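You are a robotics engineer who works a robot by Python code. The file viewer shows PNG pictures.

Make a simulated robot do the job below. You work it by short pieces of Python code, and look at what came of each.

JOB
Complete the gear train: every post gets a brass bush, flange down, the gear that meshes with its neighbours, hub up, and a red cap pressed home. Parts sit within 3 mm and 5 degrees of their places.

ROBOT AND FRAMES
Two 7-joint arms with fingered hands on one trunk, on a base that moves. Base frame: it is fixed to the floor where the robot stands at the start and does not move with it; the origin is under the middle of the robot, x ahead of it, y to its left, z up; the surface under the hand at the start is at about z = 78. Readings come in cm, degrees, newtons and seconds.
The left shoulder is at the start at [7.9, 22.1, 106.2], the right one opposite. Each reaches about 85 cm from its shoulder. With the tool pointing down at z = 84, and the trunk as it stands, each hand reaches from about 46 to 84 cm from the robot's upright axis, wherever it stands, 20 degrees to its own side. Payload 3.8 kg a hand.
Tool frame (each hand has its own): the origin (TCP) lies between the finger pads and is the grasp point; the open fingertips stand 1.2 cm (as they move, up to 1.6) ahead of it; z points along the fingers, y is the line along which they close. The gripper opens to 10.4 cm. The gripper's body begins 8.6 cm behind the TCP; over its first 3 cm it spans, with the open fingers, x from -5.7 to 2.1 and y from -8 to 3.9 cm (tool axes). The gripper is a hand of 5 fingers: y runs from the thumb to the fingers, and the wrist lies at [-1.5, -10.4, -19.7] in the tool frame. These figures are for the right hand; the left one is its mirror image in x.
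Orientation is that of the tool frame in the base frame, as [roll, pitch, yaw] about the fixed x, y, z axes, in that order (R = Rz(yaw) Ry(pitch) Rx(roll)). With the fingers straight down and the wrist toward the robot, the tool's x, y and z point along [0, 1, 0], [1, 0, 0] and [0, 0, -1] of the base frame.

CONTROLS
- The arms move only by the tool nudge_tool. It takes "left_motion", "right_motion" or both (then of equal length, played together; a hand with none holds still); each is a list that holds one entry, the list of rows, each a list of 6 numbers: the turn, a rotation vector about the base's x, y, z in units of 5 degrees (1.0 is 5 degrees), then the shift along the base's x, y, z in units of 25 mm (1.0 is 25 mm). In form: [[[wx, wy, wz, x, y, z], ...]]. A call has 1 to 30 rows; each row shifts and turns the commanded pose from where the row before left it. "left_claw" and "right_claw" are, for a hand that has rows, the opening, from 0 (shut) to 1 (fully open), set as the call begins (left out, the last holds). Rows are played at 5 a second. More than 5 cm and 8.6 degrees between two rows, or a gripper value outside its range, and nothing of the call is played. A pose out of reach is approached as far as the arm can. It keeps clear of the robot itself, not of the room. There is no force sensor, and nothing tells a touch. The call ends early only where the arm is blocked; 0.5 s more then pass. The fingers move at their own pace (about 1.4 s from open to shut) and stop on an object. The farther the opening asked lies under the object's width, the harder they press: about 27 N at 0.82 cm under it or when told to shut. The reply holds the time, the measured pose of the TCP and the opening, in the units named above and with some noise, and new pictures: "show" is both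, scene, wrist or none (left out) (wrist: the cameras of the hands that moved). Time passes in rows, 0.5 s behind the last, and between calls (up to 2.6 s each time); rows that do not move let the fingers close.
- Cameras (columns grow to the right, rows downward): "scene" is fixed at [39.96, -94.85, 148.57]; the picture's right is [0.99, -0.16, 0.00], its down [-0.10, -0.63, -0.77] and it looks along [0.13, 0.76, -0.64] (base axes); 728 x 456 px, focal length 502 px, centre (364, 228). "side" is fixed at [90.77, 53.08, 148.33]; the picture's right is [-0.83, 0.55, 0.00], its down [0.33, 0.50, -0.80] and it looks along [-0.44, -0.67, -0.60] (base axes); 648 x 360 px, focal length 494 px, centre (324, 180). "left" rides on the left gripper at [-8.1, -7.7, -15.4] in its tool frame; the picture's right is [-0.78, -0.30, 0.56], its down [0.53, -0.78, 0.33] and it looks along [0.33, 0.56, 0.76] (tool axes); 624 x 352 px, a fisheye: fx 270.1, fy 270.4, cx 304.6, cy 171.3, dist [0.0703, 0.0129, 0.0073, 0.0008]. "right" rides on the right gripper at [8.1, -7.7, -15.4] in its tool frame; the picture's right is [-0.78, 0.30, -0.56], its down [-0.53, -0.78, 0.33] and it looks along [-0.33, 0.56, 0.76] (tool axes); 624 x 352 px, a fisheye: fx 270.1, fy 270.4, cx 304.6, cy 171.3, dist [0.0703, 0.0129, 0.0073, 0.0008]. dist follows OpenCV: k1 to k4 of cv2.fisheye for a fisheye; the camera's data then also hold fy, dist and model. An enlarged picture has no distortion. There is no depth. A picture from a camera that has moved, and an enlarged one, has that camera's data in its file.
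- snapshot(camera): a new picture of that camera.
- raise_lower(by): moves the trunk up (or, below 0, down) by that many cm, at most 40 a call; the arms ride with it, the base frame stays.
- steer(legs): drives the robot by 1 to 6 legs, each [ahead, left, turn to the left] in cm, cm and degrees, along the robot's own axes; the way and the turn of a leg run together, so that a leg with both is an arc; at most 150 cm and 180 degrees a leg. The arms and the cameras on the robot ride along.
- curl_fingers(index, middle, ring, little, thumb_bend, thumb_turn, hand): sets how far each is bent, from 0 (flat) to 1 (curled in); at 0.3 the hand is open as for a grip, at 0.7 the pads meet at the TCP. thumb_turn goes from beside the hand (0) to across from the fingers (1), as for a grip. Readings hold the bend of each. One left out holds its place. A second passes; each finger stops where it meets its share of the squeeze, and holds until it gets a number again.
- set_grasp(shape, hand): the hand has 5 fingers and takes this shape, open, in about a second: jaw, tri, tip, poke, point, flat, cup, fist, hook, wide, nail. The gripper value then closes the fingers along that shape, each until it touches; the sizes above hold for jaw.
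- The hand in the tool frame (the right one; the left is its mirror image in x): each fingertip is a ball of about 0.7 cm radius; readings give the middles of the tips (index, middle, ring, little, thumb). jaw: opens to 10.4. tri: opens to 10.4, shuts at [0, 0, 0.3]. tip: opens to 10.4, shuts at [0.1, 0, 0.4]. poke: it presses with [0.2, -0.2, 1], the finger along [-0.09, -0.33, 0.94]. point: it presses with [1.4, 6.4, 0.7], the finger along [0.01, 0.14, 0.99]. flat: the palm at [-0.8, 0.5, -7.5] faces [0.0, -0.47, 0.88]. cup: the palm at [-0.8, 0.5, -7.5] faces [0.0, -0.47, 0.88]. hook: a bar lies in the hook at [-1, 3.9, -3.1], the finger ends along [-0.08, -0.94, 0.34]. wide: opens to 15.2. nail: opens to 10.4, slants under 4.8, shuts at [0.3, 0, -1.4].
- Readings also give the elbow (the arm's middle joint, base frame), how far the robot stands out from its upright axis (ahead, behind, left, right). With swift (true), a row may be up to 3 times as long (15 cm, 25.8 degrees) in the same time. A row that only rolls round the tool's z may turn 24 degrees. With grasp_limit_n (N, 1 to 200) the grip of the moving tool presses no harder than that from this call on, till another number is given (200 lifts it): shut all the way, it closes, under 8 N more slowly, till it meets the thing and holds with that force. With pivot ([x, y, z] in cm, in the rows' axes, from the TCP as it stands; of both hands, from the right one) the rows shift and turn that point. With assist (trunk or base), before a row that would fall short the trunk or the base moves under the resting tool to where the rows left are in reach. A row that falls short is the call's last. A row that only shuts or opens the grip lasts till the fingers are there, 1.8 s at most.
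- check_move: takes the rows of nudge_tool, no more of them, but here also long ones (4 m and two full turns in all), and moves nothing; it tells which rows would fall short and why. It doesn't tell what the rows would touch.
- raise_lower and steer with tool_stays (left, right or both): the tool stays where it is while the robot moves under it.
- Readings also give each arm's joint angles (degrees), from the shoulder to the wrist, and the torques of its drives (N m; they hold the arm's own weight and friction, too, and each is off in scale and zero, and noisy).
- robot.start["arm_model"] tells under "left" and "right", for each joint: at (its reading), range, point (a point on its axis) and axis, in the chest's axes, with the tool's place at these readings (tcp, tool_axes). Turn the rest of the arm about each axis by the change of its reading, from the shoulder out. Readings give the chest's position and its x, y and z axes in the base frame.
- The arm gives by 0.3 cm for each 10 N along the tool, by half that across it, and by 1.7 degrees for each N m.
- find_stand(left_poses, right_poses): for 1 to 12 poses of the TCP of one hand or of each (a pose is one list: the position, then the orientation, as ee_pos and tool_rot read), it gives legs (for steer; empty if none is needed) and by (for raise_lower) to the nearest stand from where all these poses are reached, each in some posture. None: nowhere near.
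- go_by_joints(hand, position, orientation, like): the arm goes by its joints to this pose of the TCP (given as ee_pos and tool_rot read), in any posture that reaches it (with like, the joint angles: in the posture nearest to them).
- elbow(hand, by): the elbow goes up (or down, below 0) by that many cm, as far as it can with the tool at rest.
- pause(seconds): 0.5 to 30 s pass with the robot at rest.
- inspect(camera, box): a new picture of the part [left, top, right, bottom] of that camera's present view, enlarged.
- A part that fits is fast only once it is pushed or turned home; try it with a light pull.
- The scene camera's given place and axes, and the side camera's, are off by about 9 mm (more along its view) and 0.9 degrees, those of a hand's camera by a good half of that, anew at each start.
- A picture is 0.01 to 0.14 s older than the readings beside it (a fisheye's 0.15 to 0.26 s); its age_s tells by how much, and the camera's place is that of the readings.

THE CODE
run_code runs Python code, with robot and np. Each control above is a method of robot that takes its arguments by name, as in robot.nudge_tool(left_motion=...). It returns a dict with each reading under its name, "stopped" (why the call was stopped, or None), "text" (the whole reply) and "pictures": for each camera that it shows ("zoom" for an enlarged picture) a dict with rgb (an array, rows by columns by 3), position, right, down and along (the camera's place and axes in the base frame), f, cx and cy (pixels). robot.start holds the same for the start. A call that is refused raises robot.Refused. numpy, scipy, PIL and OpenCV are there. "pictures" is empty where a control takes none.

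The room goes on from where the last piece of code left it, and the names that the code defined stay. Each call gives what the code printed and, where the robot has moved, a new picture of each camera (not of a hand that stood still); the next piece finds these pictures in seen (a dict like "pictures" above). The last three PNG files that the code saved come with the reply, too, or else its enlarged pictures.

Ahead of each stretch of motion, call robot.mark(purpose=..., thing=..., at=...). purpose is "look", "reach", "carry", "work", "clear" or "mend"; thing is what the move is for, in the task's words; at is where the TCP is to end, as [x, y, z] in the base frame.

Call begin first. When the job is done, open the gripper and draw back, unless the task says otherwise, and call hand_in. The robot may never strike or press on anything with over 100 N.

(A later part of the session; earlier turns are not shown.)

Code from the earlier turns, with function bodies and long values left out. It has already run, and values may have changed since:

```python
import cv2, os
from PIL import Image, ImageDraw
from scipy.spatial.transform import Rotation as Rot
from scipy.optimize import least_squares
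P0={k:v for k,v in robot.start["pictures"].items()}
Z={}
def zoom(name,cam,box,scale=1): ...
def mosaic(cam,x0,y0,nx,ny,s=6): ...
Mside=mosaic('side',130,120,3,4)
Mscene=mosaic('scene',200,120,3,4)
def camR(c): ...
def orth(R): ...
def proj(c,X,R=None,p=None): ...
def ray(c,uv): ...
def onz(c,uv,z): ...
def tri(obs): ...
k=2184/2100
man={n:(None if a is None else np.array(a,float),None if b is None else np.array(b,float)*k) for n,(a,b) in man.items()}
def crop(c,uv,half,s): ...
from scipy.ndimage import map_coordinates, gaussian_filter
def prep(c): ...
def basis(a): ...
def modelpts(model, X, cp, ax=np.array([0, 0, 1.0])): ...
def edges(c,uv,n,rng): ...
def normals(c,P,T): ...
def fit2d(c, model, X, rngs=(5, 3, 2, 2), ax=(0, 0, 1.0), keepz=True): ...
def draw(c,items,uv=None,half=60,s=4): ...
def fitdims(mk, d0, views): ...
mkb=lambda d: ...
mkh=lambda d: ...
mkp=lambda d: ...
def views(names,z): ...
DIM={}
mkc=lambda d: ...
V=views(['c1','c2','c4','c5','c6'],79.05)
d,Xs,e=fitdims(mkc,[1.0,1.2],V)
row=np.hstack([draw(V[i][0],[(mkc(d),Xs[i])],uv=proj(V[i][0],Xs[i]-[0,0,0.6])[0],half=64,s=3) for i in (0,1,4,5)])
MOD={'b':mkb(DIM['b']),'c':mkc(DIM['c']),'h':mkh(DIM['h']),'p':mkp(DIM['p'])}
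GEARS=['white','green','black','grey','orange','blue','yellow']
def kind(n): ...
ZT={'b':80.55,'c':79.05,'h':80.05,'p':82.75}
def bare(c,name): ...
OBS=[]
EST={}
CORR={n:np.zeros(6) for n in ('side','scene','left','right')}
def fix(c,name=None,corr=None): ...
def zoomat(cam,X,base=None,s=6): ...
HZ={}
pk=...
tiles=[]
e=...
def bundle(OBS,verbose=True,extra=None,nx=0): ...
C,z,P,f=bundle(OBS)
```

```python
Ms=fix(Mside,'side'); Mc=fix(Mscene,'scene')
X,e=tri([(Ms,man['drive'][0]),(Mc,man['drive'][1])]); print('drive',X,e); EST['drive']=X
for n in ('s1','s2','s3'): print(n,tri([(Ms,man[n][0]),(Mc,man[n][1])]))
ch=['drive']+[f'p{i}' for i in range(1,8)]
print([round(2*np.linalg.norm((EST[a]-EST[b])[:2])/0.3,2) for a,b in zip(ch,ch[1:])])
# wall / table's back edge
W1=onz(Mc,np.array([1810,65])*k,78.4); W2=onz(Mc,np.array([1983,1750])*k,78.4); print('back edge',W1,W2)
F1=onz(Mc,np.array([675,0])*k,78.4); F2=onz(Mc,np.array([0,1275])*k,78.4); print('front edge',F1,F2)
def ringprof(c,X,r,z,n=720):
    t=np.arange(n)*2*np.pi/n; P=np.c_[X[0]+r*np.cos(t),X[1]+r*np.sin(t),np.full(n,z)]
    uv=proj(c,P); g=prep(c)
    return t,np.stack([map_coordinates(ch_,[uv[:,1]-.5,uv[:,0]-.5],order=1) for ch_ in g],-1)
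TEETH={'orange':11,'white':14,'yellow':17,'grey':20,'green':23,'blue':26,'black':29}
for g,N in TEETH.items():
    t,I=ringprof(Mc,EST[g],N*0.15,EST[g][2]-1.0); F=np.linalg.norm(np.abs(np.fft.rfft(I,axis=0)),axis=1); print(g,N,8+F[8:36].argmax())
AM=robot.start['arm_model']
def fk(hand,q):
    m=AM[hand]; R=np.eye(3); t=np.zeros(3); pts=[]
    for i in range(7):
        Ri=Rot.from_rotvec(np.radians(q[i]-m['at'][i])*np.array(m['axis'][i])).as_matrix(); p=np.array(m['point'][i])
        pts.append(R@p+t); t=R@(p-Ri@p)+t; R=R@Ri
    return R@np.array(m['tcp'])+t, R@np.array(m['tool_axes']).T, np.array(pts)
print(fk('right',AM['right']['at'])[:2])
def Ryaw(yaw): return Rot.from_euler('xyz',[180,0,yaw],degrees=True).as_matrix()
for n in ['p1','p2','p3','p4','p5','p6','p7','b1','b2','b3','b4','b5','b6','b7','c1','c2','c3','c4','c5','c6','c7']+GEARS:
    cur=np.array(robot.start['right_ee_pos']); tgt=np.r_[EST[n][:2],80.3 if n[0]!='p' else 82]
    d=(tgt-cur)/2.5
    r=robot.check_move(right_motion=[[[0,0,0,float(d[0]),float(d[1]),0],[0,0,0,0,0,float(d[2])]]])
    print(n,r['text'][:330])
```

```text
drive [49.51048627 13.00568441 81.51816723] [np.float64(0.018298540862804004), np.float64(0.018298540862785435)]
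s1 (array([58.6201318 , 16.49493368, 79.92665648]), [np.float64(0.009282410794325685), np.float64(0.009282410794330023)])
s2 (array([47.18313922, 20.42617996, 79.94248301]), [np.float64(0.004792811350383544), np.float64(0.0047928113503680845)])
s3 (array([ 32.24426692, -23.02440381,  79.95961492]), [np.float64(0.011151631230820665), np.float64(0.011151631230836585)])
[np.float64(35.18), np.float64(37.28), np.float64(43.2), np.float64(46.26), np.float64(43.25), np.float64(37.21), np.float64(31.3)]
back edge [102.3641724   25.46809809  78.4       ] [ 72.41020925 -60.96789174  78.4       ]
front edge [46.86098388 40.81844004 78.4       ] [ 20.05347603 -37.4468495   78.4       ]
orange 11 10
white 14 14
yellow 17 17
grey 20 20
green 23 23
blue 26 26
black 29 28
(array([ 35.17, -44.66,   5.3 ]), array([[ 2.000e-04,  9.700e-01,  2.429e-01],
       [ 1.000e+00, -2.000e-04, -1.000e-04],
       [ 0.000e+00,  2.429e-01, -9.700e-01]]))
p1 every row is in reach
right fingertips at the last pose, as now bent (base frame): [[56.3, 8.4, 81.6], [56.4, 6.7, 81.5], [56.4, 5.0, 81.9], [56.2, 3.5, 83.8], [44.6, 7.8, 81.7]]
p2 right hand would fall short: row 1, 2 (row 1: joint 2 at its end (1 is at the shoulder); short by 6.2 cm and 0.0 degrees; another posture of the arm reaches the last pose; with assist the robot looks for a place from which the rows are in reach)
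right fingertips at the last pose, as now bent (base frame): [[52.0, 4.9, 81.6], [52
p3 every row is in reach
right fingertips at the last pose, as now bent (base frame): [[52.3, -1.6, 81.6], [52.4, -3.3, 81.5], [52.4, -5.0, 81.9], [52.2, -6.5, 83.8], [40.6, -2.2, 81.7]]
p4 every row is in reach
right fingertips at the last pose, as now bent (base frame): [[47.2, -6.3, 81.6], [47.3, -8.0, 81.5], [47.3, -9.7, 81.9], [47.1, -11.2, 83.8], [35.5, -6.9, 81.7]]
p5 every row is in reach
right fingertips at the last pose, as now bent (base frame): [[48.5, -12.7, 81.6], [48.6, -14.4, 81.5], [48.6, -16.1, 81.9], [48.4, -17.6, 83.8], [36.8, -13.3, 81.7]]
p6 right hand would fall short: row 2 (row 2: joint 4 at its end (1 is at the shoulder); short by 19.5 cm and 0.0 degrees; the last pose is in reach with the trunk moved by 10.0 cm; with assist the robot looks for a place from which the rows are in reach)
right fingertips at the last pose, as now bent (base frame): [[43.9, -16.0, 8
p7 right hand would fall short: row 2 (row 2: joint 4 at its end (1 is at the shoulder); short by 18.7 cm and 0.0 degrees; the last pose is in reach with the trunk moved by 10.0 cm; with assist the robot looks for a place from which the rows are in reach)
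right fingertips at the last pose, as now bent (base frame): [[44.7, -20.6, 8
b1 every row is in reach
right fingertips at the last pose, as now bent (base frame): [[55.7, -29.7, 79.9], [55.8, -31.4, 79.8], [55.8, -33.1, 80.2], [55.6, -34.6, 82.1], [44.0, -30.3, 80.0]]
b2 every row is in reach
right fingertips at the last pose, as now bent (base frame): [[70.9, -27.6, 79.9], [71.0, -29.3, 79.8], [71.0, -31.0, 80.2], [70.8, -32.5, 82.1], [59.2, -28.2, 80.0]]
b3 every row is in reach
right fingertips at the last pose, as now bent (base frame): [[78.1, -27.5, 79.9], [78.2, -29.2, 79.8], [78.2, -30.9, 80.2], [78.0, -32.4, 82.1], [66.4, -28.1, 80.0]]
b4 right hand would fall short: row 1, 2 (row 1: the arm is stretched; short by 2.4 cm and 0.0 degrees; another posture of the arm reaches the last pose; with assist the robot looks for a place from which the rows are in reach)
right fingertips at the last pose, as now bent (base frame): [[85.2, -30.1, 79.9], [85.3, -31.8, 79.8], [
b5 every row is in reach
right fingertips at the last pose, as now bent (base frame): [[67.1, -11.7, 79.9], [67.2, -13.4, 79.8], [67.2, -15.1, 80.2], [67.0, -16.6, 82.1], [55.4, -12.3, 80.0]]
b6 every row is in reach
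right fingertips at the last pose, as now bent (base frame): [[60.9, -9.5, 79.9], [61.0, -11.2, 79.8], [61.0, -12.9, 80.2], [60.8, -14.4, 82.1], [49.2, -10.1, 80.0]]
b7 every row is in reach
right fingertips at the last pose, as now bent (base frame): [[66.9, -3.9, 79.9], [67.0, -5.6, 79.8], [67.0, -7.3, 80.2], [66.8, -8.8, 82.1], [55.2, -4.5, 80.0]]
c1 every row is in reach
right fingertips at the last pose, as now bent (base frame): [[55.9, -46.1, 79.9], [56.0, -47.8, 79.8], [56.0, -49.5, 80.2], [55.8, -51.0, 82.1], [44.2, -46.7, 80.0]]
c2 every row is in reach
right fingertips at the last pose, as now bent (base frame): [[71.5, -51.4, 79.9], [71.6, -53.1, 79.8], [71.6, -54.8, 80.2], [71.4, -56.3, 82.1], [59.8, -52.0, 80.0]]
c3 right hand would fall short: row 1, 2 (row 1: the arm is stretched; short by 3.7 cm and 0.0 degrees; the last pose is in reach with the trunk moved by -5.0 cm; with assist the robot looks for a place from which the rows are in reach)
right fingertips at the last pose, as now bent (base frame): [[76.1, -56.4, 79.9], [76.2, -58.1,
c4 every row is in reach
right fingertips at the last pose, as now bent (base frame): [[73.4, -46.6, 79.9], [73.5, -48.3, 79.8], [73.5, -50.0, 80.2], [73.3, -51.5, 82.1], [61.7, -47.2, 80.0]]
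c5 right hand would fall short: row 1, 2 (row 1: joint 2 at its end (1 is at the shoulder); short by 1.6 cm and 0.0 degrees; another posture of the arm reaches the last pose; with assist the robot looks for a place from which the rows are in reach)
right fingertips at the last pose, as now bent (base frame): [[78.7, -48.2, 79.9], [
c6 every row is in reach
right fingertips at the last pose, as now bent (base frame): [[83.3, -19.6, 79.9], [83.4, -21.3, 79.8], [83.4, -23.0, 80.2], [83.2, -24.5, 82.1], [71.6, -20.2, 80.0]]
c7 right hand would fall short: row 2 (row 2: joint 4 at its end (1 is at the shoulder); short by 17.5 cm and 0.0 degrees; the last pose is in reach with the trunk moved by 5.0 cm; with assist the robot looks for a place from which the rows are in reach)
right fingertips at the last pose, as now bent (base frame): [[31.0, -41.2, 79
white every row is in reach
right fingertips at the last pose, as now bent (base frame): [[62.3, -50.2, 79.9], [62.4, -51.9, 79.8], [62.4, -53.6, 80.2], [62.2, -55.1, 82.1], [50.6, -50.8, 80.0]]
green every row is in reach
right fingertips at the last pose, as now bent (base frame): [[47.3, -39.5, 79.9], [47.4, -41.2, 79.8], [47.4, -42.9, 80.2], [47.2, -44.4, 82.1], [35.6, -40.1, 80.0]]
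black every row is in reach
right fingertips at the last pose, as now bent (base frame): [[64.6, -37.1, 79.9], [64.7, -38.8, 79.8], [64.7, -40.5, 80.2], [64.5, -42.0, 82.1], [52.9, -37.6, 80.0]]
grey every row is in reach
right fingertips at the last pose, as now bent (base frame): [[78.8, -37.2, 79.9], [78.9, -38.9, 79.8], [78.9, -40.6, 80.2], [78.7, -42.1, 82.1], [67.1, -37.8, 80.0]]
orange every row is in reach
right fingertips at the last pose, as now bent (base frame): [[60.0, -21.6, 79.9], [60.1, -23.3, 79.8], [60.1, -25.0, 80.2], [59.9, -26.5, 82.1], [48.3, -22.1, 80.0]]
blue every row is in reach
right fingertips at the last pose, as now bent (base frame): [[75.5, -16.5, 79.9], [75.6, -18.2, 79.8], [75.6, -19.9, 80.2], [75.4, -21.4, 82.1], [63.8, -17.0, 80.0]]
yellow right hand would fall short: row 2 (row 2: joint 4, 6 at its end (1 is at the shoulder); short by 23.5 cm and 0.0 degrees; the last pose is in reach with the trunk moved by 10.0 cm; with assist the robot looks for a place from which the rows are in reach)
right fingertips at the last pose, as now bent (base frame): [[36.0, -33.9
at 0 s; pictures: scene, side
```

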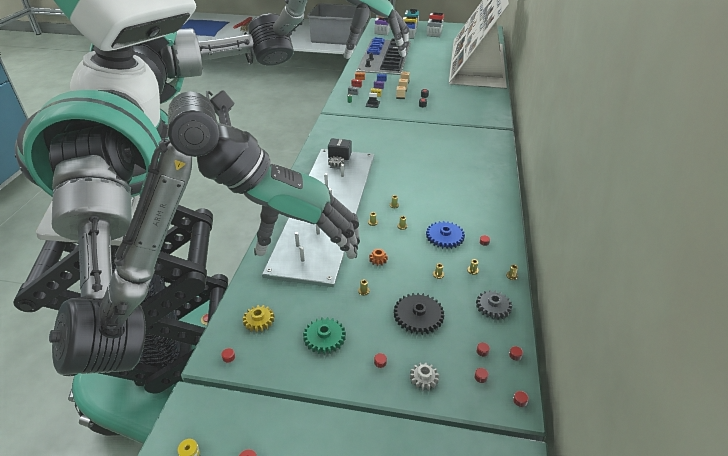

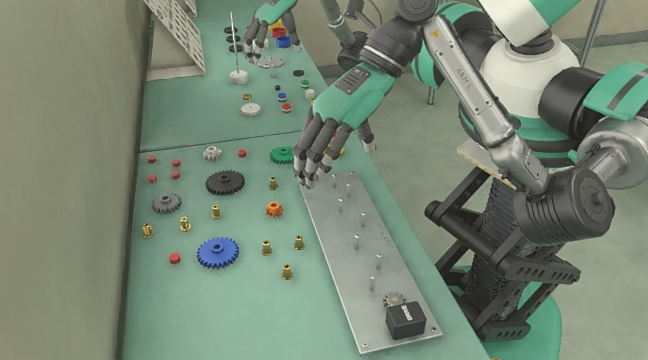

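```python
def topview(c,X,z,half,ppc=50):
    n=int(2*half*ppc); a=(np.arange(n)+.5)/ppc-half
    U,Vv=np.meshgrid(a,a); P=np.c_[X[0]+U.ravel(),X[1]-Vv.ravel(),np.full(n*n,z)]
    uv=proj(c,P).reshape(n,n,2).astype(np.float32)-.5
    return cv2.remap(c['rgb'],uv[...,0],uv[...,1],cv2.INTER_CUBIC)
ims=[topview(Mc,EST['orange'],79.64,2.5,100),topview(Mc,EST['black'],79.64,5,50),topview(Ms,EST['drive'],81.3,2.5,100)]
ims2=[topview(HZ['left','orange'] and fix(dict(HZ['left','orange']['nom'],rgb=HZ['left','orange']['rgb'])),EST['orange'],79.64,2.5,100),topview(Mc,EST['drive'],81.3,2.5,100),topview(fix(dict(HZ['left','p1']['nom'],rgb=HZ['left','p1']['rgb'])),EST['drive'],81.3,2.5,100)]
Image.fromarray(np.vstack([np.hstack(ims),np.hstack(ims2)])).save('a.png')
S0=robot.start
def ik(hand,pos,R,q0,chest=None,w=0.002):
    cp,cA=chest if chest else (np.array(S0['chest position']),orth(np.array(S0['chest axes'])))
    p=cA@(pos-cp); Rc=cA@R; rg=np.array(AM[hand]['range'])
    def res(q):
        t,Rr,_=fk(hand,q); return np.r_[t-p,20*Rot.from_matrix(orth(Rr)@Rc.T).as_rotvec(),w*(q-q0)]
    f=least_squares(res,np.clip(q0,rg[:,0]+.1,rg[:,1]-.1),bounds=(rg[:,0],rg[:,1]),max_nfev=60)
    return f.x,np.linalg.norm(f.fun[:6])
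q0=np.array(AM['right']['at'])
import time;t0=time.time()
for n in ['p1','p4','p6','p7','b4','c3','c5','c6','c7','yellow','green','grey']:
    s=''
    for yaw in range(30,200,15):
        q,e=ik('right',np.r_[EST[n][:2],80.3 if n[0]!='p' else 82],Ryaw(yaw),q0)
        s+=f" {yaw}:{'ok' if e<0.05 else '--'}{q[3]:.0f}"
    print(n,s)
print(time.time()-t0)
```

```text
p1  30:ok76 45:ok85 60:ok92 75:ok99 90:ok104 105:ok107 120:ok107 135:ok106 150:ok102 165:ok96 180:ok89 195:ok81
p4  30:ok121 45:ok127 60:ok132 75:ok137 90:ok140 105:ok141 120:ok140 135:ok137 150:ok133 165:ok128 180:ok122 195:ok115
p6  30:ok138 45:ok144 60:--144 75:--144 90:--144 105:--144 120:--144 135:--144 150:ok140 165:ok134 180:ok129 195:ok123
p7  30:ok141 45:--144 60:--144 75:--144 90:--144 105:--144 120:--144 135:ok142 150:ok136 165:ok131 180:ok125 195:ok120
b4  30:--11 45:--11 60:ok20 75:ok27 90:ok20 105:--11 120:--11 135:--11 150:--11 165:--11 180:--11 195:--11
c3  30:ok20 45:ok32 60:ok32 75:ok20 90:--11 105:--11 120:--11 135:--11 150:--11 165:--11 180:--11 195:--11
c5  30:ok30 45:ok40 60:ok43 75:ok40 90:ok28 105:--11 120:--11 135:--11 150:--11 165:--11 180:--11 195:--11
c6  30:--11 45:ok25 60:ok40 75:ok46 90:ok47 105:ok42 120:ok28 135:--11 150:--11 165:--11 180:--11 195:--11
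c7  30:--144 45:--144 60:--144 75:--144 90:--144 105:ok143 120:ok137 135:ok132 150:ok127 165:ok124 180:ok121 195:ok119
yellow  30:--144 45:--144 60:--144 75:--144 90:--144 105:--144 120:--144 135:ok140 150:ok135 165:ok130 180:ok126 195:ok123
green  30:ok135 45:ok137 60:ok138 75:ok136 90:ok132 105:ok127 120:ok121 135:ok115 150:ok109 165:ok103 180:ok97 195:ok93
grey  30:ok47 45:ok56 60:ok60 75:ok60 90:ok56 105:ok48 120:ok32 135:--11 150:--11 165:--11 180:--11 195:--11
17.575902938842773
at 0 s; pictures: a.png
```

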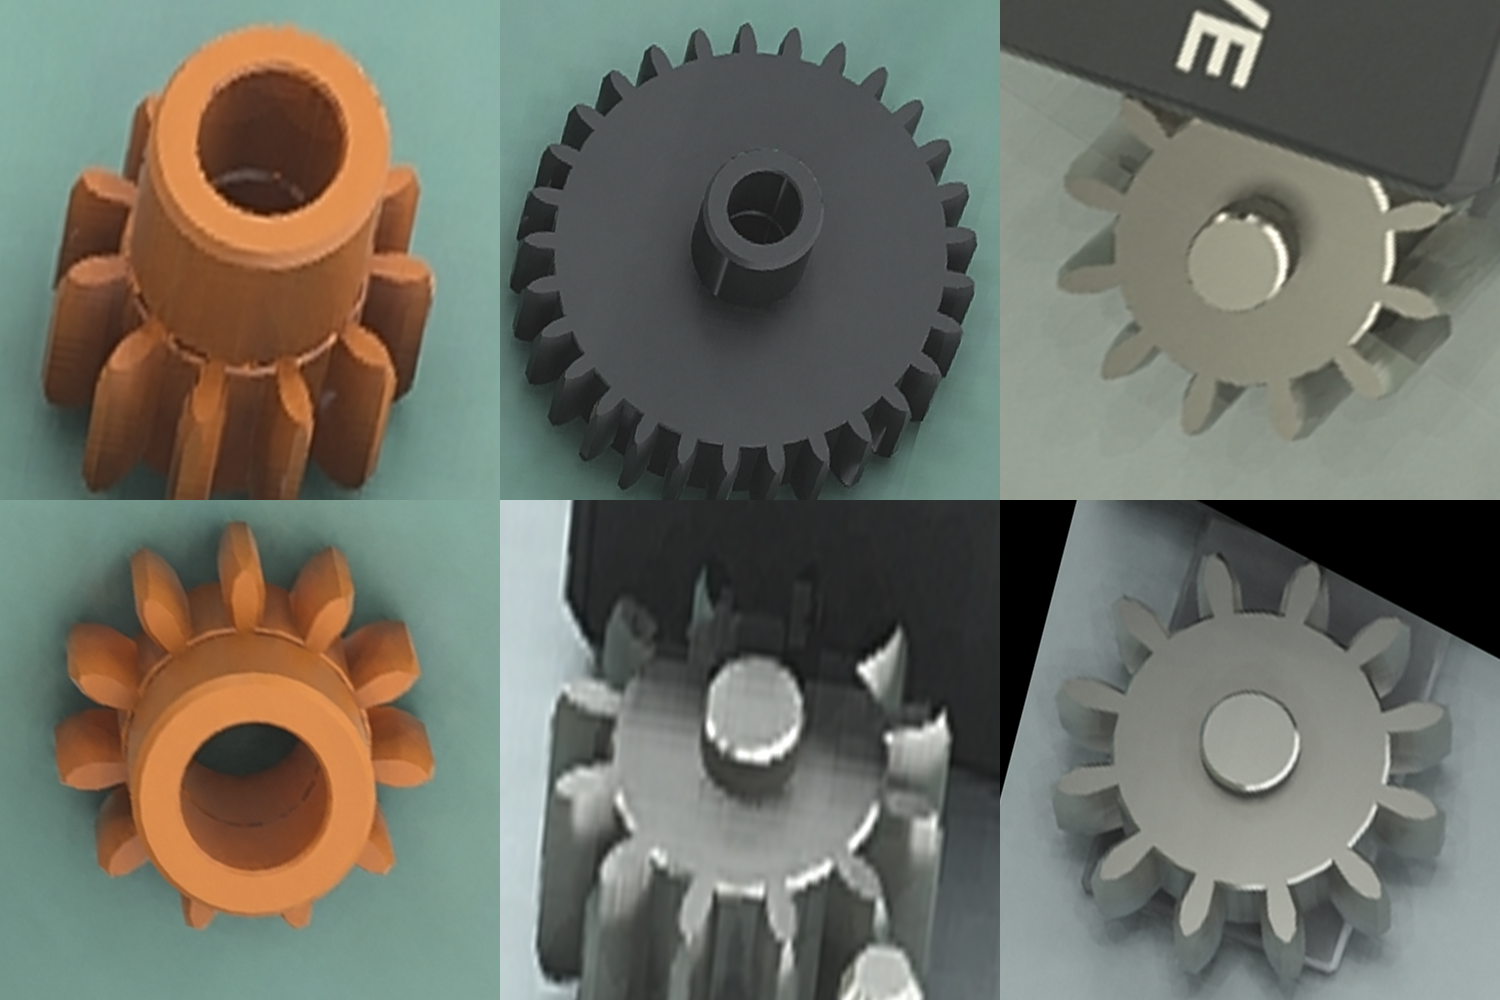

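```python
wd=(W1-W2)/np.linalg.norm(W1-W2); wn=np.array([wd[1],-wd[0],0])
def wallview(c,d,s0=-5,s1=65,z0=82,z1=110,ppc=6):
    s,zz=np.meshgrid(np.arange(s0,s1,1/ppc),np.arange(z1,z0,-1/ppc))
    P=W2[None]*[1,1,0]+s.reshape(-1,1)*wd+d*wn+zz.reshape(-1,1)*[0,0,1]
    uv=proj(c,P).reshape(*s.shape,2).astype(np.float32)-.5
    return cv2.remap(c['rgb'],uv[...,0],uv[...,1],cv2.INTER_LINEAR)
CC={n:fix(P0[n],n) for n in P0}
def hp(im):
    g=im.astype(np.float32).mean(-1); return gaussian_filter(g,4)-gaussian_filter(g,20)
Image.fromarray(np.vstack([np.hstack([wallview(CC[n],1),np.repeat((128+hp(wallview(CC[n],1))*50).clip(0,255).astype(np.uint8)[...,None],3,2)]) for n in CC])).save('a.png')
zoom('w1','scene',[470,0,590,76]); zoom('w2','side',[100,0,208,60])
Image.fromarray(Z['w1']['rgb']).save('b.png');Image.fromarray(Z['w2']['rgb']).save('c.png')
```

```text
w1 {'position': array([ 39.96, -94.85, 148.57]), 'right': array([ 0.9865, -0.1638,  0.    ]), 'down': array([-0.1047, -0.6305, -0.7691]), 'along': array([ 0.126 ,  0.7587, -0.6391]), 'f': np.float64(3014.5), 'cx': np.float64(-632.0), 'cy': np.float64(1368.0), 'age_s': np.float64(0.044), 'rgb': (456, 728, 3)}
w2 {'position': array([ 90.77,  53.08, 148.33]), 'right': array([-0.8332,  0.5529,  0.    ]), 'down': array([ 0.331 ,  0.4988, -0.8011]), 'along': array([-0.4429, -0.6675, -0.5986]), 'f': np.float64(2967.3), 'cx': np.float64(1344.0), 'cy': np.float64(1080.0), 'age_s': np.float64(0.048), 'rgb': (360, 648, 3)}
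at 0 s; pictures: a.png, b.png, c.png
```

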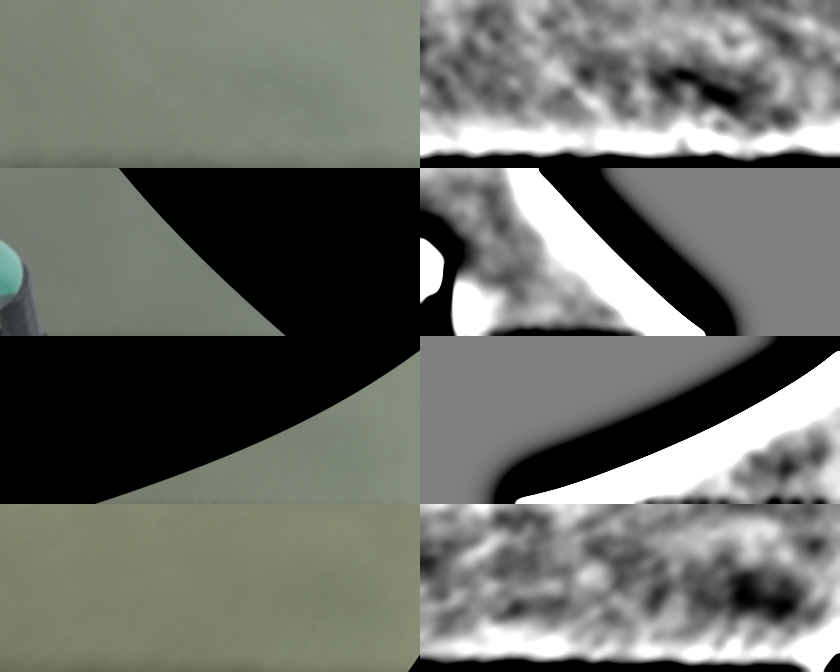

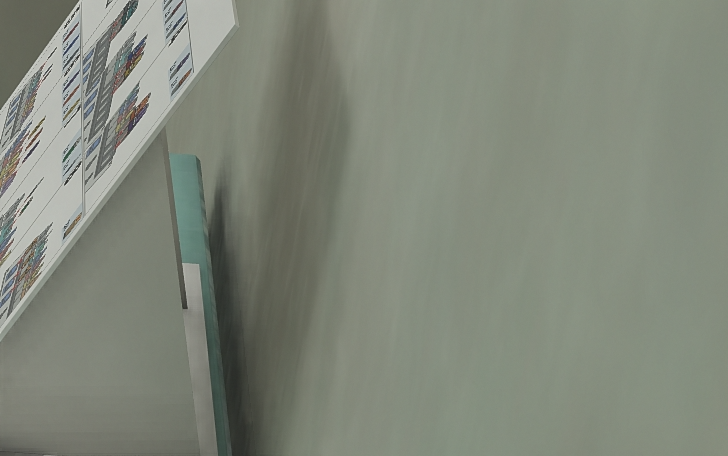

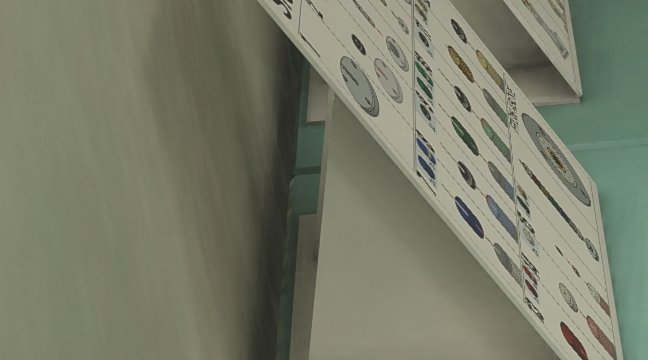

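```python
def hp2(im,a=3,b=14):
    g=im.astype(np.float32).mean(-1); return gaussian_filter(g,a)-gaussian_filter(g,b)
for d in np.arange(0,6.1,0.5):
    A=hp2(wallview(CC['scene'],d,-5,55,86,120)); B=hp2(wallview(CC['side'],d,-5,55,86,120))
    A=A[15:-15,15:-60];B=B[15:-15,15:-60]
    print(d,round(float(np.corrcoef(A.ravel(),B.ravel())[0,1]),3))
```

```text
0.0 0.114
0.5 0.051
1.0 0.022
1.5 0.002
2.0 0.026
2.5 -0.061
3.0 0.008
3.5 0.021
4.0 0.015
4.5 -0.049
5.0 -0.09
5.5 -0.074
6.0 -0.028
at 0 s; pictures: none, as the robot has not moved
```

```python
Wc=fix(mosaic('scene',486,0,1,3,s=3),'scene'); Ws=fix(mosaic('side',0,0,1,3,s=3),'side')
res_=[]
for d in np.arange(-1,9.1,0.5):
    A=hp2(wallview(Wc,d,0,50,86,116),2,12); B=hp2(wallview(Ws,d,0,50,86,116),2,12)
    m=cv2.matchTemplate(A[5:-5,5:-5],B[20:-20,20:-20],cv2.TM_CCOEFF_NORMED); _,mx,_,loc=cv2.minMaxLoc(m)
    print(d,round(mx,2),np.array(loc)-15)
Image.fromarray(np.vstack([(128+hp2(wallview(c,2,-20,80,82,125),2,12)*60).clip(0,255).astype(np.uint8) for c in (Wc,Ws)])).resize((1200,1032)).save('a.png')
```

```text
Traceback (most recent call last):
  File "code14", line 2, in <module>
    Wc=fix(mosaic('scene',486,0,1,3,s=3),'scene'); Ws=fix(mosaic('side',0,0,1,3,s=3),'side')
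           ~~~~~~^^^^^^^^^^^^^^^^^^^^^^^
  File "code3", line 11, in mosaic
    z=robot.inspect(camera=cam,box=[x0+i*w,y0+j*h,x0+(i+1)*w,y0+(j+1)*h])['pictures']['zoom']
      ~~~~~~~~~~~~~^^^^^^^^^^^^^^^^^^^^^^^^^^^^^^^^^^^^^^^^^^^^^^^^^^^^^^
Refused: 728.6666666666666 is not a number from 0 to 728
at 0 s; pictures: none, as the robot has not moved
```

```python
Wc=fix(mosaic('scene',484,0,1,3,s=3),'scene'); Ws=fix(mosaic('side',0,0,1,3,s=3),'side')
res_=[]
for d in np.arange(-1,9.1,0.5):
    A=hp2(wallview(Wc,d,0,50,86,116),2,12); B=hp2(wallview(Ws,d,0,50,86,116),2,12)
    m=cv2.matchTemplate(A[5:-5,5:-5],B[20:-20,20:-20],cv2.TM_CCOEFF_NORMED); _,mx,_,loc=cv2.minMaxLoc(m)
    print(d,round(mx,2),np.array(loc)-15)
Image.fromarray(np.vstack([(128+hp2(wallview(c,2,-20,80,82,125),2,12)*60).clip(0,255).astype(np.uint8) for c in (Wc,Ws)])).resize((1200,1032)).save('a.png')
```

```text
mismatch 0 2 (-360.0, -228.10000000000002) -360.0 -227.9 1507.1
-1.0 0.73 [-15  -1]
-0.5 0.56 [-15   1]
0.0 0.18 [3 8]
0.5 0.15 [-13   9]
1.0 0.19 [ 4 -9]
1.5 0.6 [-14  -1]
2.0 0.63 [ 8 -1]
2.5 0.17 [-15 -14]
3.0 0.15 [  5 -15]
3.5 0.16 [-15   8]
4.0 0.17 [ 9 13]
4.5 0.19 [-12  15]
5.0 0.22 [ 5 15]
5.5 0.19 [15 11]
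6.0 0.17 [ 0 14]
6.5 0.16 [15 14]
7.0 0.13 [-13   3]
7.5 0.15 [1 4]
8.0 0.14 [15  4]
8.5 0.12 [-6 15]
9.0 0.11 [ 5 15]
at 0 s; pictures: a.png
```

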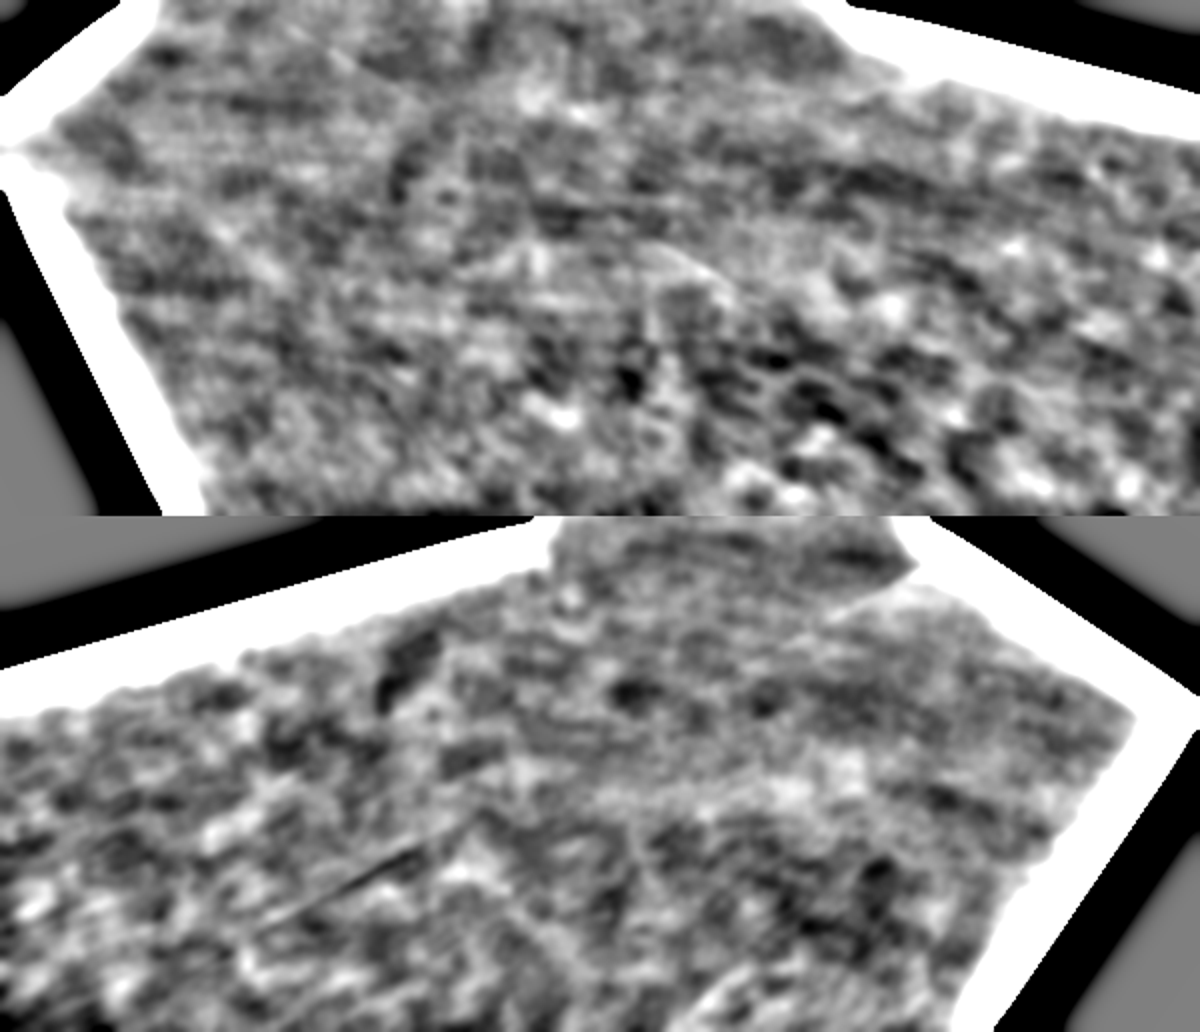

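```python
WALL=W2+1.8*wn
def Rof(rpy): return Rot.from_euler('xyz',rpy,degrees=True).as_matrix()
CMD={'right':(np.array(S0['right_ee_pos']),Ryaw(90)),'left':(np.array(S0['left_ee_pos']),Ryaw(90))}
LAST=S0
def plan(hand,wps,win=0.4,n=None):
    # wps: (pos, R, speed cm/s); corners are blended, the ends eased
    p,R=CMD[hand]; R0=R; T=[0]; Q=[np.r_[p,0,0,0]]
    for w in wps:
        q=np.r_[w[0],Rot.from_matrix(w[1]@R0.T).as_rotvec()]
        dt=max(np.linalg.norm(q[:3]-Q[-1][:3])/w[2],np.degrees(np.linalg.norm(q[3:]-Q[-1][3:]))/(w[3] if len(w)>3 else 36),1e-3)
        T.append(T[-1]+dt); Q.append(q)
    T=np.array(T);Q=np.array(Q)
    if n is None: n=int(np.ceil((T[-1]+win)/0.2-1e-6))
    T=T*(n*0.2-win)/T[-1]
    out=[]
    for i in range(1,n+1):
        ts=np.linspace(i*0.2-win,i*0.2,21); out.append([np.interp(ts,T,Q[:,j]).mean() for j in range(6)])
    rows=[];pp,RR=p,R;poses=[]
    for q in np.array(out):
        Rn=Rot.from_rotvec(q[3:]).as_matrix()@R0
        rows.append([float(x) for x in np.r_[np.degrees(Rot.from_matrix(Rn@RR.T).as_rotvec())/5,(q[:3]-pp)/2.5]]); pp,RR=q[:3],Rn; poses.append((pp,RR))
    return rows,poses
def status(r,hand='right'):
    p,R=CMD[hand]; e=np.array(r[hand+'_ee_pos'])-p; er=np.degrees(Rot.from_matrix(Rof(r[hand+'_tool_rot'])@R.T).as_rotvec())
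    print('t',r['time'],'stopped',r['stopped'],'pos',r[hand+'_ee_pos'],r[hand+'_tool_rot'],'err',e.round(2),er.round(1),'gap',r[hand+'_finger_gap'])
    print('  tips',r[hand+'_fingertips'],'q',r[hand+'_joint angles'],'chest',r['chest position'])
def check(wps,hand='right',win=0.4):
    rows,_=plan(hand,wps,win); t=robot.check_move(**{hand+'_motion':[rows]})['text']; return len(rows),t.split('\n')[0]
def move(wps,claw=None,hand='right',win=0.4,pre=0,post=0,**kw):
    global LAST
    rows,poses=plan(hand,wps,win) if wps else ([],[CMD[hand]])
    rows=[[0.]*6]*pre+rows+[[0.]*6]*post
    if wps:
        t=robot.check_move(**{hand+'_motion':[rows]})['text'].split('\n')[0]
        if 'every row is in reach' not in t: raise RuntimeError(t)
    a={hand+'_motion':[rows]}
    if claw is not None: a[hand+'_claw']=float(claw)
    r=robot.nudge_tool(**a,**kw); LAST=r; CMD[hand]=poses[-1]
    status(r,hand)
    if r['stopped']: print(r['text']); raise RuntimeError('stopped')
    return r
tgt=np.r_[EST['b1'][:2],86.0]
wr=[(np.r_[tgt[:2],90.],Ryaw(120),18),(tgt,Ryaw(120),12)]
wl=[(np.array([46,32,108.]),Ryaw(90),18)]
rl,pl=plan('left',wl); rr,pr=plan('right',wr); n=max(len(rl),len(rr)); rl,pl=plan('left',wl,n=n); rr,pr=plan('right',wr,n=n)
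t=robot.check_move(left_motion=[rl],right_motion=[rr])['text']; print(n,t)
if 'every row is in reach' in t:
    robot.mark(purpose='reach',thing='brass bush',at=tgt.tolist())
    r=robot.set_grasp(shape='tri',hand='right'); status(r)
    r=robot.nudge_tool(left_motion=[rl],right_motion=[rr],right_claw=0.34); LAST=r; CMD['left']=pl[-1]; CMD['right']=pr[-1]; print(r['text']); status(r)
```

```text
10 every row is in reach
left fingertips at the last pose, as now bent (base frame): [[51.7, 31.4, 107.8], [51.8, 33.1, 107.7], [51.9, 34.8, 108.1], [51.6, 36.3, 110.0], [40.0, 32.0, 107.9]]
right fingertips at the last pose, as now bent (base frame): [[54.6, -26.9, 85.6], [55.6, -28.3, 85.5], [56.4, -29.8, 85.9], [57.0, -31.2, 87.8], [44.8, -33.3, 85.7]]
t 0.9 stopped None pos [39.47, -44.63, 103.84] [-180.0, 0.0, 90.0] err [-0.01  0.    0.  ] [0. 0. 0.] gap 10.22
  tips [[0.77, 5.83, 0.36], [-0.9, 5.93, 0.33], [-2.49, -0.84, -4.97], [-3.73, -0.9, -5.66], [-0.06, -5.91, 0.19]] q [22.7, 63.9, 44.5, 119.8, 75.6, -112.3, 11.1] chest [4.18, 0.02, 107.14]
time: 3.4
left_ee_pos: [46.01, 31.77, 108.02]
left_tool_rot: [180.0, 0.1, 90.0]
left_finger_gap: 10.36
left_shape: jaw
left_bend: [0.3, 0.3, 0.3, 0.3, 0.3, 0.97]
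left_fingertips: [[-0.66, 5.82, 0.28], [1.1, 5.95, 0.38], [2.78, 6.05, -0.05], [4.28, 5.71, -1.94], [0.0, -5.92, 0.11]]
left_joint angles: [96.4, 78.0, -40.6, 118.9, 85.2, -98.6, 36.7]
left_joint torques: [9.29, 2.31, 8.94, -0.35, -0.33, 0.32, 0.1]
left_elbow: [15.68, 50.49, 106.98]
right_ee_pos: [49.77, -30.26, 85.82]
right_tool_rot: [-180.0, -0.1, 120.0]
right_finger_gap: 3.55
right_shape: tri
right_bend: [0.57, 0.56, 0.95, 0.96, 0.56, 1.0]
right_fingertips: [[0.95, 2.55, 0.35], [-0.79, 2.52, 0.43], [-2.5, -0.67, -5.59], [-3.64, -0.82, -6.17], [0.0, -2.46, 0.23]]
right_joint angles: [23.1, 68.7, -0.1, 119.2, 76.4, -71.1, -1.3]
right_joint torques: [7.91, 9.89, 6.78, 2.68, -0.12, 0.53, 0.07]
right_elbow: [12.41, -49.32, 96.06]
left joints allow a turn about the tool's z of: [110.0, -30.0]
right joints allow a turn about the tool's z of: [80.0, -170.0]
trunk travel left (down, up): [-15.0, 30.6]
robot x, y, heading: [-0.22, 0.19, 0.1]
stands out: [56.0, 31.6, 57.5, 56.9]
chest position: [4.2, 0.03, 107.08]
chest axes: [[0.9698, 0.0, -0.2438], [0.0, 1.0, 0.0], [0.2438, 0.0, 0.9698]]
t 3.4 stopped None pos [49.77, -30.26, 85.82] [-180.0, -0.1, 120.0] err [-0.14  0.03 -0.18] [0.1 0.1 0. ] gap 3.55
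  tips [[0.95, 2.55, 0.35], [-0.79, 2.52, 0.43], [-2.5, -0.67, -5.59], [-3.64, -0.82, -6.17], [0.0, -2.46, 0.23]] q [23.1, 68.7, -0.1, 119.2, 76.4, -71.1, -1.3] chest [4.2, 0.03, 107.08]
at 3 s; pictures: scene, right, left, side
```

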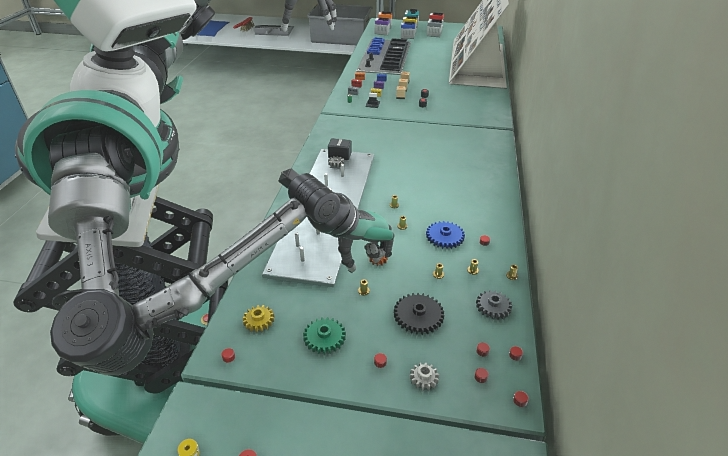

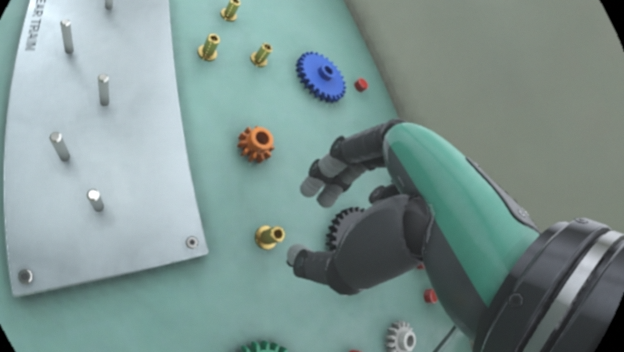

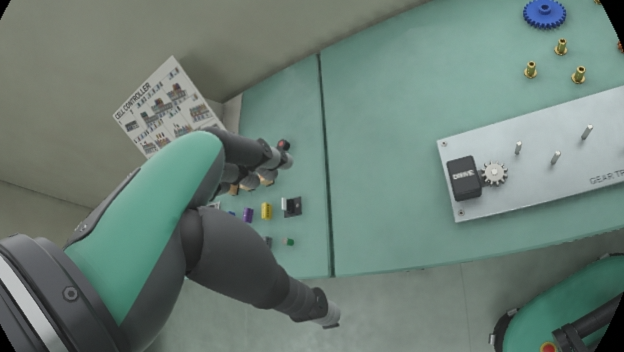

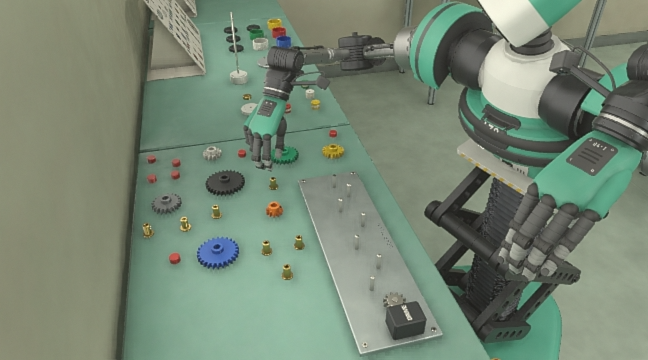

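```python
def observe(cam,names,sig=0.8,add=True,rngs=(14,8,4,2,2)):
    base=robot.snapshot(camera=cam)['pictures'][cam]; tiles=[]
    for n in names:
        c=zoomat(cam,EST[n]-[0,0,1],base)
        if c is None: print('out',n); continue
        X,u,e,ok=fit2d(c,MOD[kind(n)],EST[n],rngs)
        print(cam,n,(X-EST[n]).round(2),round(e,2),round(ok,2))
        if add: OBS.append((n,c['nom'],u,sig))
        h=int(np.linalg.norm(proj(c,X+[0,0,0])[0]-proj(c,X+1.9*c['right'])[0]))
        tiles.append(cv2.resize(draw(c,[(MOD[kind(n)],X)],uv=proj(c,X-[0,0,1])[0],half=h,s=2),(300,300),interpolation=cv2.INTER_AREA))
    return tiles
def sheet(tiles,name='a.png',w=6):
    tiles=list(tiles)
    while len(tiles)%w: tiles.append(np.zeros_like(tiles[0]))
    Image.fromarray(np.vstack([np.hstack(tiles[i:i+w]) for i in range(0,len(tiles),w)])).save(name)
Ms=fix(Mside,'side'); Mc=fix(Mscene,'scene')
def views(names):
    return [(c,EST[n]) for n in names for c,uv in zip((Ms,Mc),man[n]) if uv is not None]
for key,mk,names in (('b',mkb,['b1','b2','b5','b6','b7']),('c',mkc,['c1','c2','c4','c5','c6']),('h',mkh,['white','green','orange','blue','black']),('p',mkp,['p1','p6','p7'])):
    d,Xs,e=fitdims(mk,DIM[key],views(names)); print(key,d.round(3)); DIM[key]=d; MOD[key]=mk(d)
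tiles=observe('right',['b1','orange','p7','p6','p5','p4','b6','b5','blue','c6'],sig=1.2)
tiles+=observe('left',['p1','p2','p3','b7','b6'],sig=0.8)
sheet(tiles)
def tips(r,hand='right'): return np.array(r[hand+'_ee_pos'])+np.array(r[hand+'_fingertips'])@Rof(r[hand+'_tool_rot']).T
def ballcirc(c,X,r=0.7,n=36):
    v=X-c['position']; v/=np.linalg.norm(v); a=np.cross(v,[0,0,1.]); a/=np.linalg.norm(a); b=np.cross(v,a); t=np.arange(n)[:,None]*2*np.pi/n
    return proj(c,X+r*(np.cos(t)*a+np.sin(t)*b))
def showtips(cam,X,s=6,items=(),balls=True):
    c=zoomat(cam,X,s=s); im=Image.fromarray(c['rgb']); D=ImageDraw.Draw(im)
    if balls:
        for t in tips(LAST)[[0,1,4]]:
            for q in ballcirc(c,t): D.ellipse([q[0]-.7,q[1]-.7,q[0]+.7,q[1]+.7],fill=(255,255,0))
    for it in items:
        P,T=modelpts(it[0],np.array(it[1],float),np.array(c['position'],float),*(it[2:3]))
        for q in proj(c,P): D.ellipse([q[0]-.7,q[1]-.7,q[0]+.7,q[1]+.7],fill=(255,0,255))
    return c,im
def tri3(X,name='b.png',sr=3,**kw):
    out=Image.new('RGB',(728+624,456+360)); cs={}
    for cam,xy in (('scene',(0,0)),('side',(0,456)),('right',(728,0))):
        cs[cam],im=showtips(cam,X,s=sr if cam=='right' else 6,**kw); out.paste(im,xy)
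    out.save(name); return cs
cs=tri3(np.array(LAST['right_ee_pos'])+[0,0,0.5])
```

```text
b [0.414 0.687 1.083 2.615 0.356 0.099]
c [1.041 1.248]
h [0.723 1.185 0.03  0.963]
p [0.268 0.395 0.138 3.463]
right b1 [-0.02  0.02  0.  ] 0.96 0.71
right orange [-0.08  0.    0.  ] 0.24 0.98
right p7 [-0.02  0.02  0.  ] 0.46 0.98
right p6 [-0.02  0.01  0.  ] 0.25 1.0
right p5 [-0.02 -0.    0.  ] 0.19 1.0
right p4 [-0.02 -0.01  0.  ] 0.3 1.0
right b6 [-0.04 -0.01  0.  ] 0.55 0.98
right b5 [-0.06  0.    0.  ] 0.43 1.0
right blue [-0.08 -0.01  0.  ] 0.48 0.89
right c6 [-0.06  0.    0.  ] 0.37 0.91
left p1 [-0.29  0.18  0.  ] 0.22 0.98
left p2 [-0.27  0.2   0.  ] 0.13 0.96
left p3 [-0.29  0.23  0.  ] 0.17 0.96
left b7 [-0.22  0.03 -0.  ] 0.46 0.78
left b6 [-0.24  0.03  0.  ] 0.44 0.8
at 3 s; pictures: a.png, b.png
```

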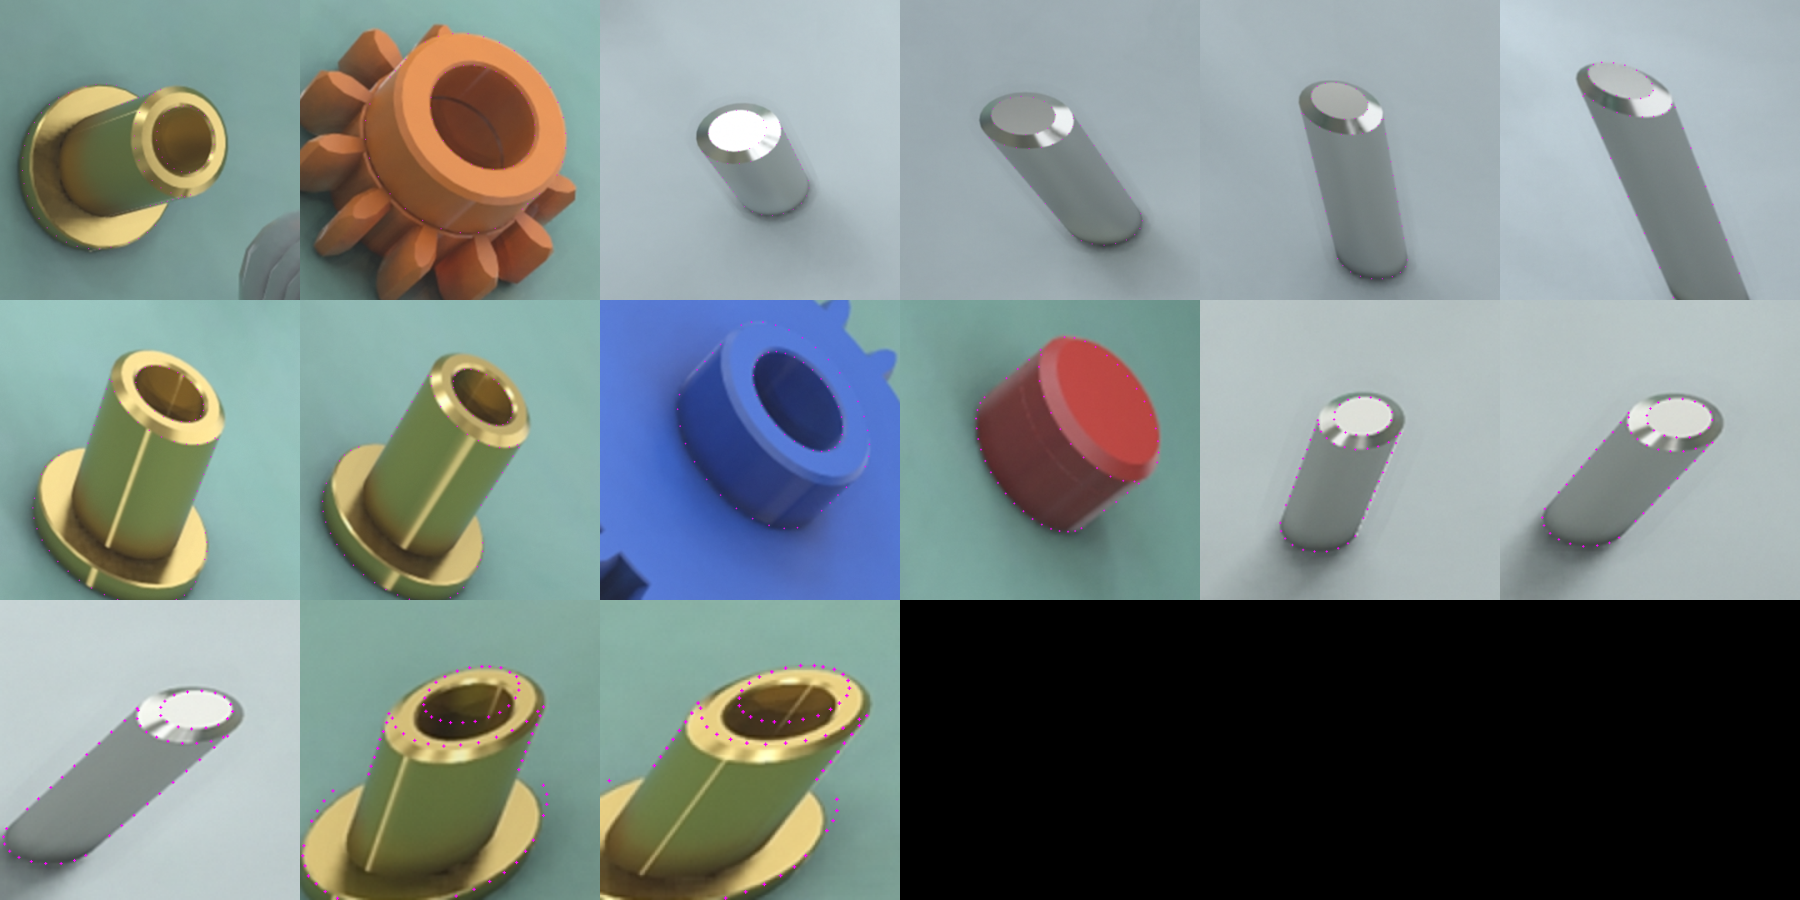

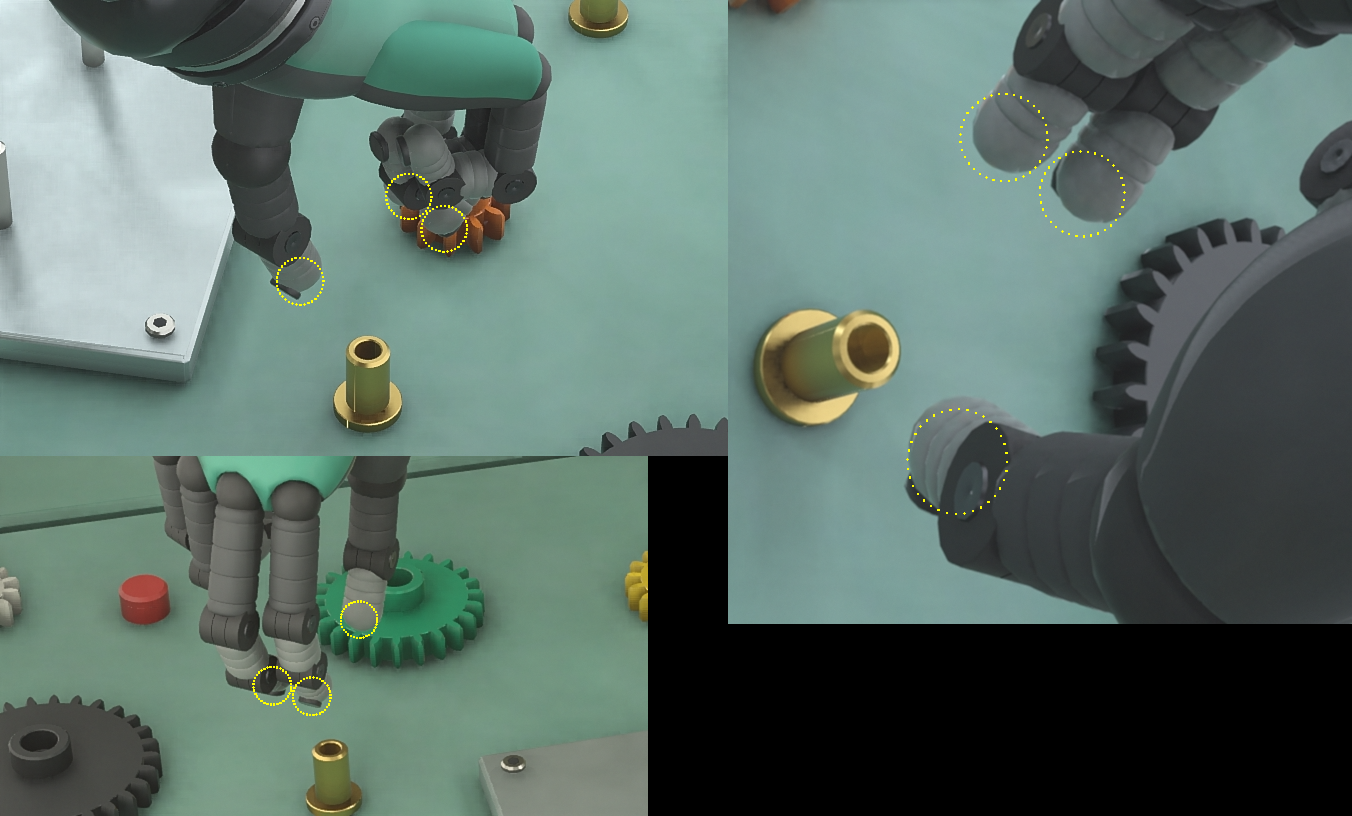

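```python
OBS=[o for i,o in enumerate(OBS) if i<len(OBS)-2]
tiles=[];TC={}
T=tips(LAST)
for cam in ('scene','side','right'):
    for j in (0,1,4):
        c=zoomat(cam,T[j]); q=proj(c,T[j])[0]; h=int(round(np.linalg.norm(proj(c,T[j]+1.6*c['right'])[0]-q)))
        x0,y0=int(q[0]-h),int(q[1]-h); s=500/(2*h)
        im=Image.fromarray(c['rgb']).crop((x0,y0,x0+2*h,y0+2*h)).resize((500,500),Image.BICUBIC); im=Image.fromarray((255*(np.array(im)/255.)**0.7).astype(np.uint8)); D=ImageDraw.Draw(im)
        for p in (ballcirc(c,T[j])-[x0,y0])*s: D.ellipse([p[0]-1.5,p[1]-1.5,p[0]+1.5,p[1]+1.5],fill=(255,255,0))
        for p in (ballcirc(c,T[j]+[0,0,0.3])-[x0,y0])*s: D.ellipse([p[0]-1.5,p[1]-1.5,p[0]+1.5,p[1]+1.5],fill=(255,0,0))
        TC[cam,j]=(c,x0,y0,s); tiles.append(np.array(im))
sheet(tiles,w=3)
```

```text
at 3 s; pictures: a.png
```

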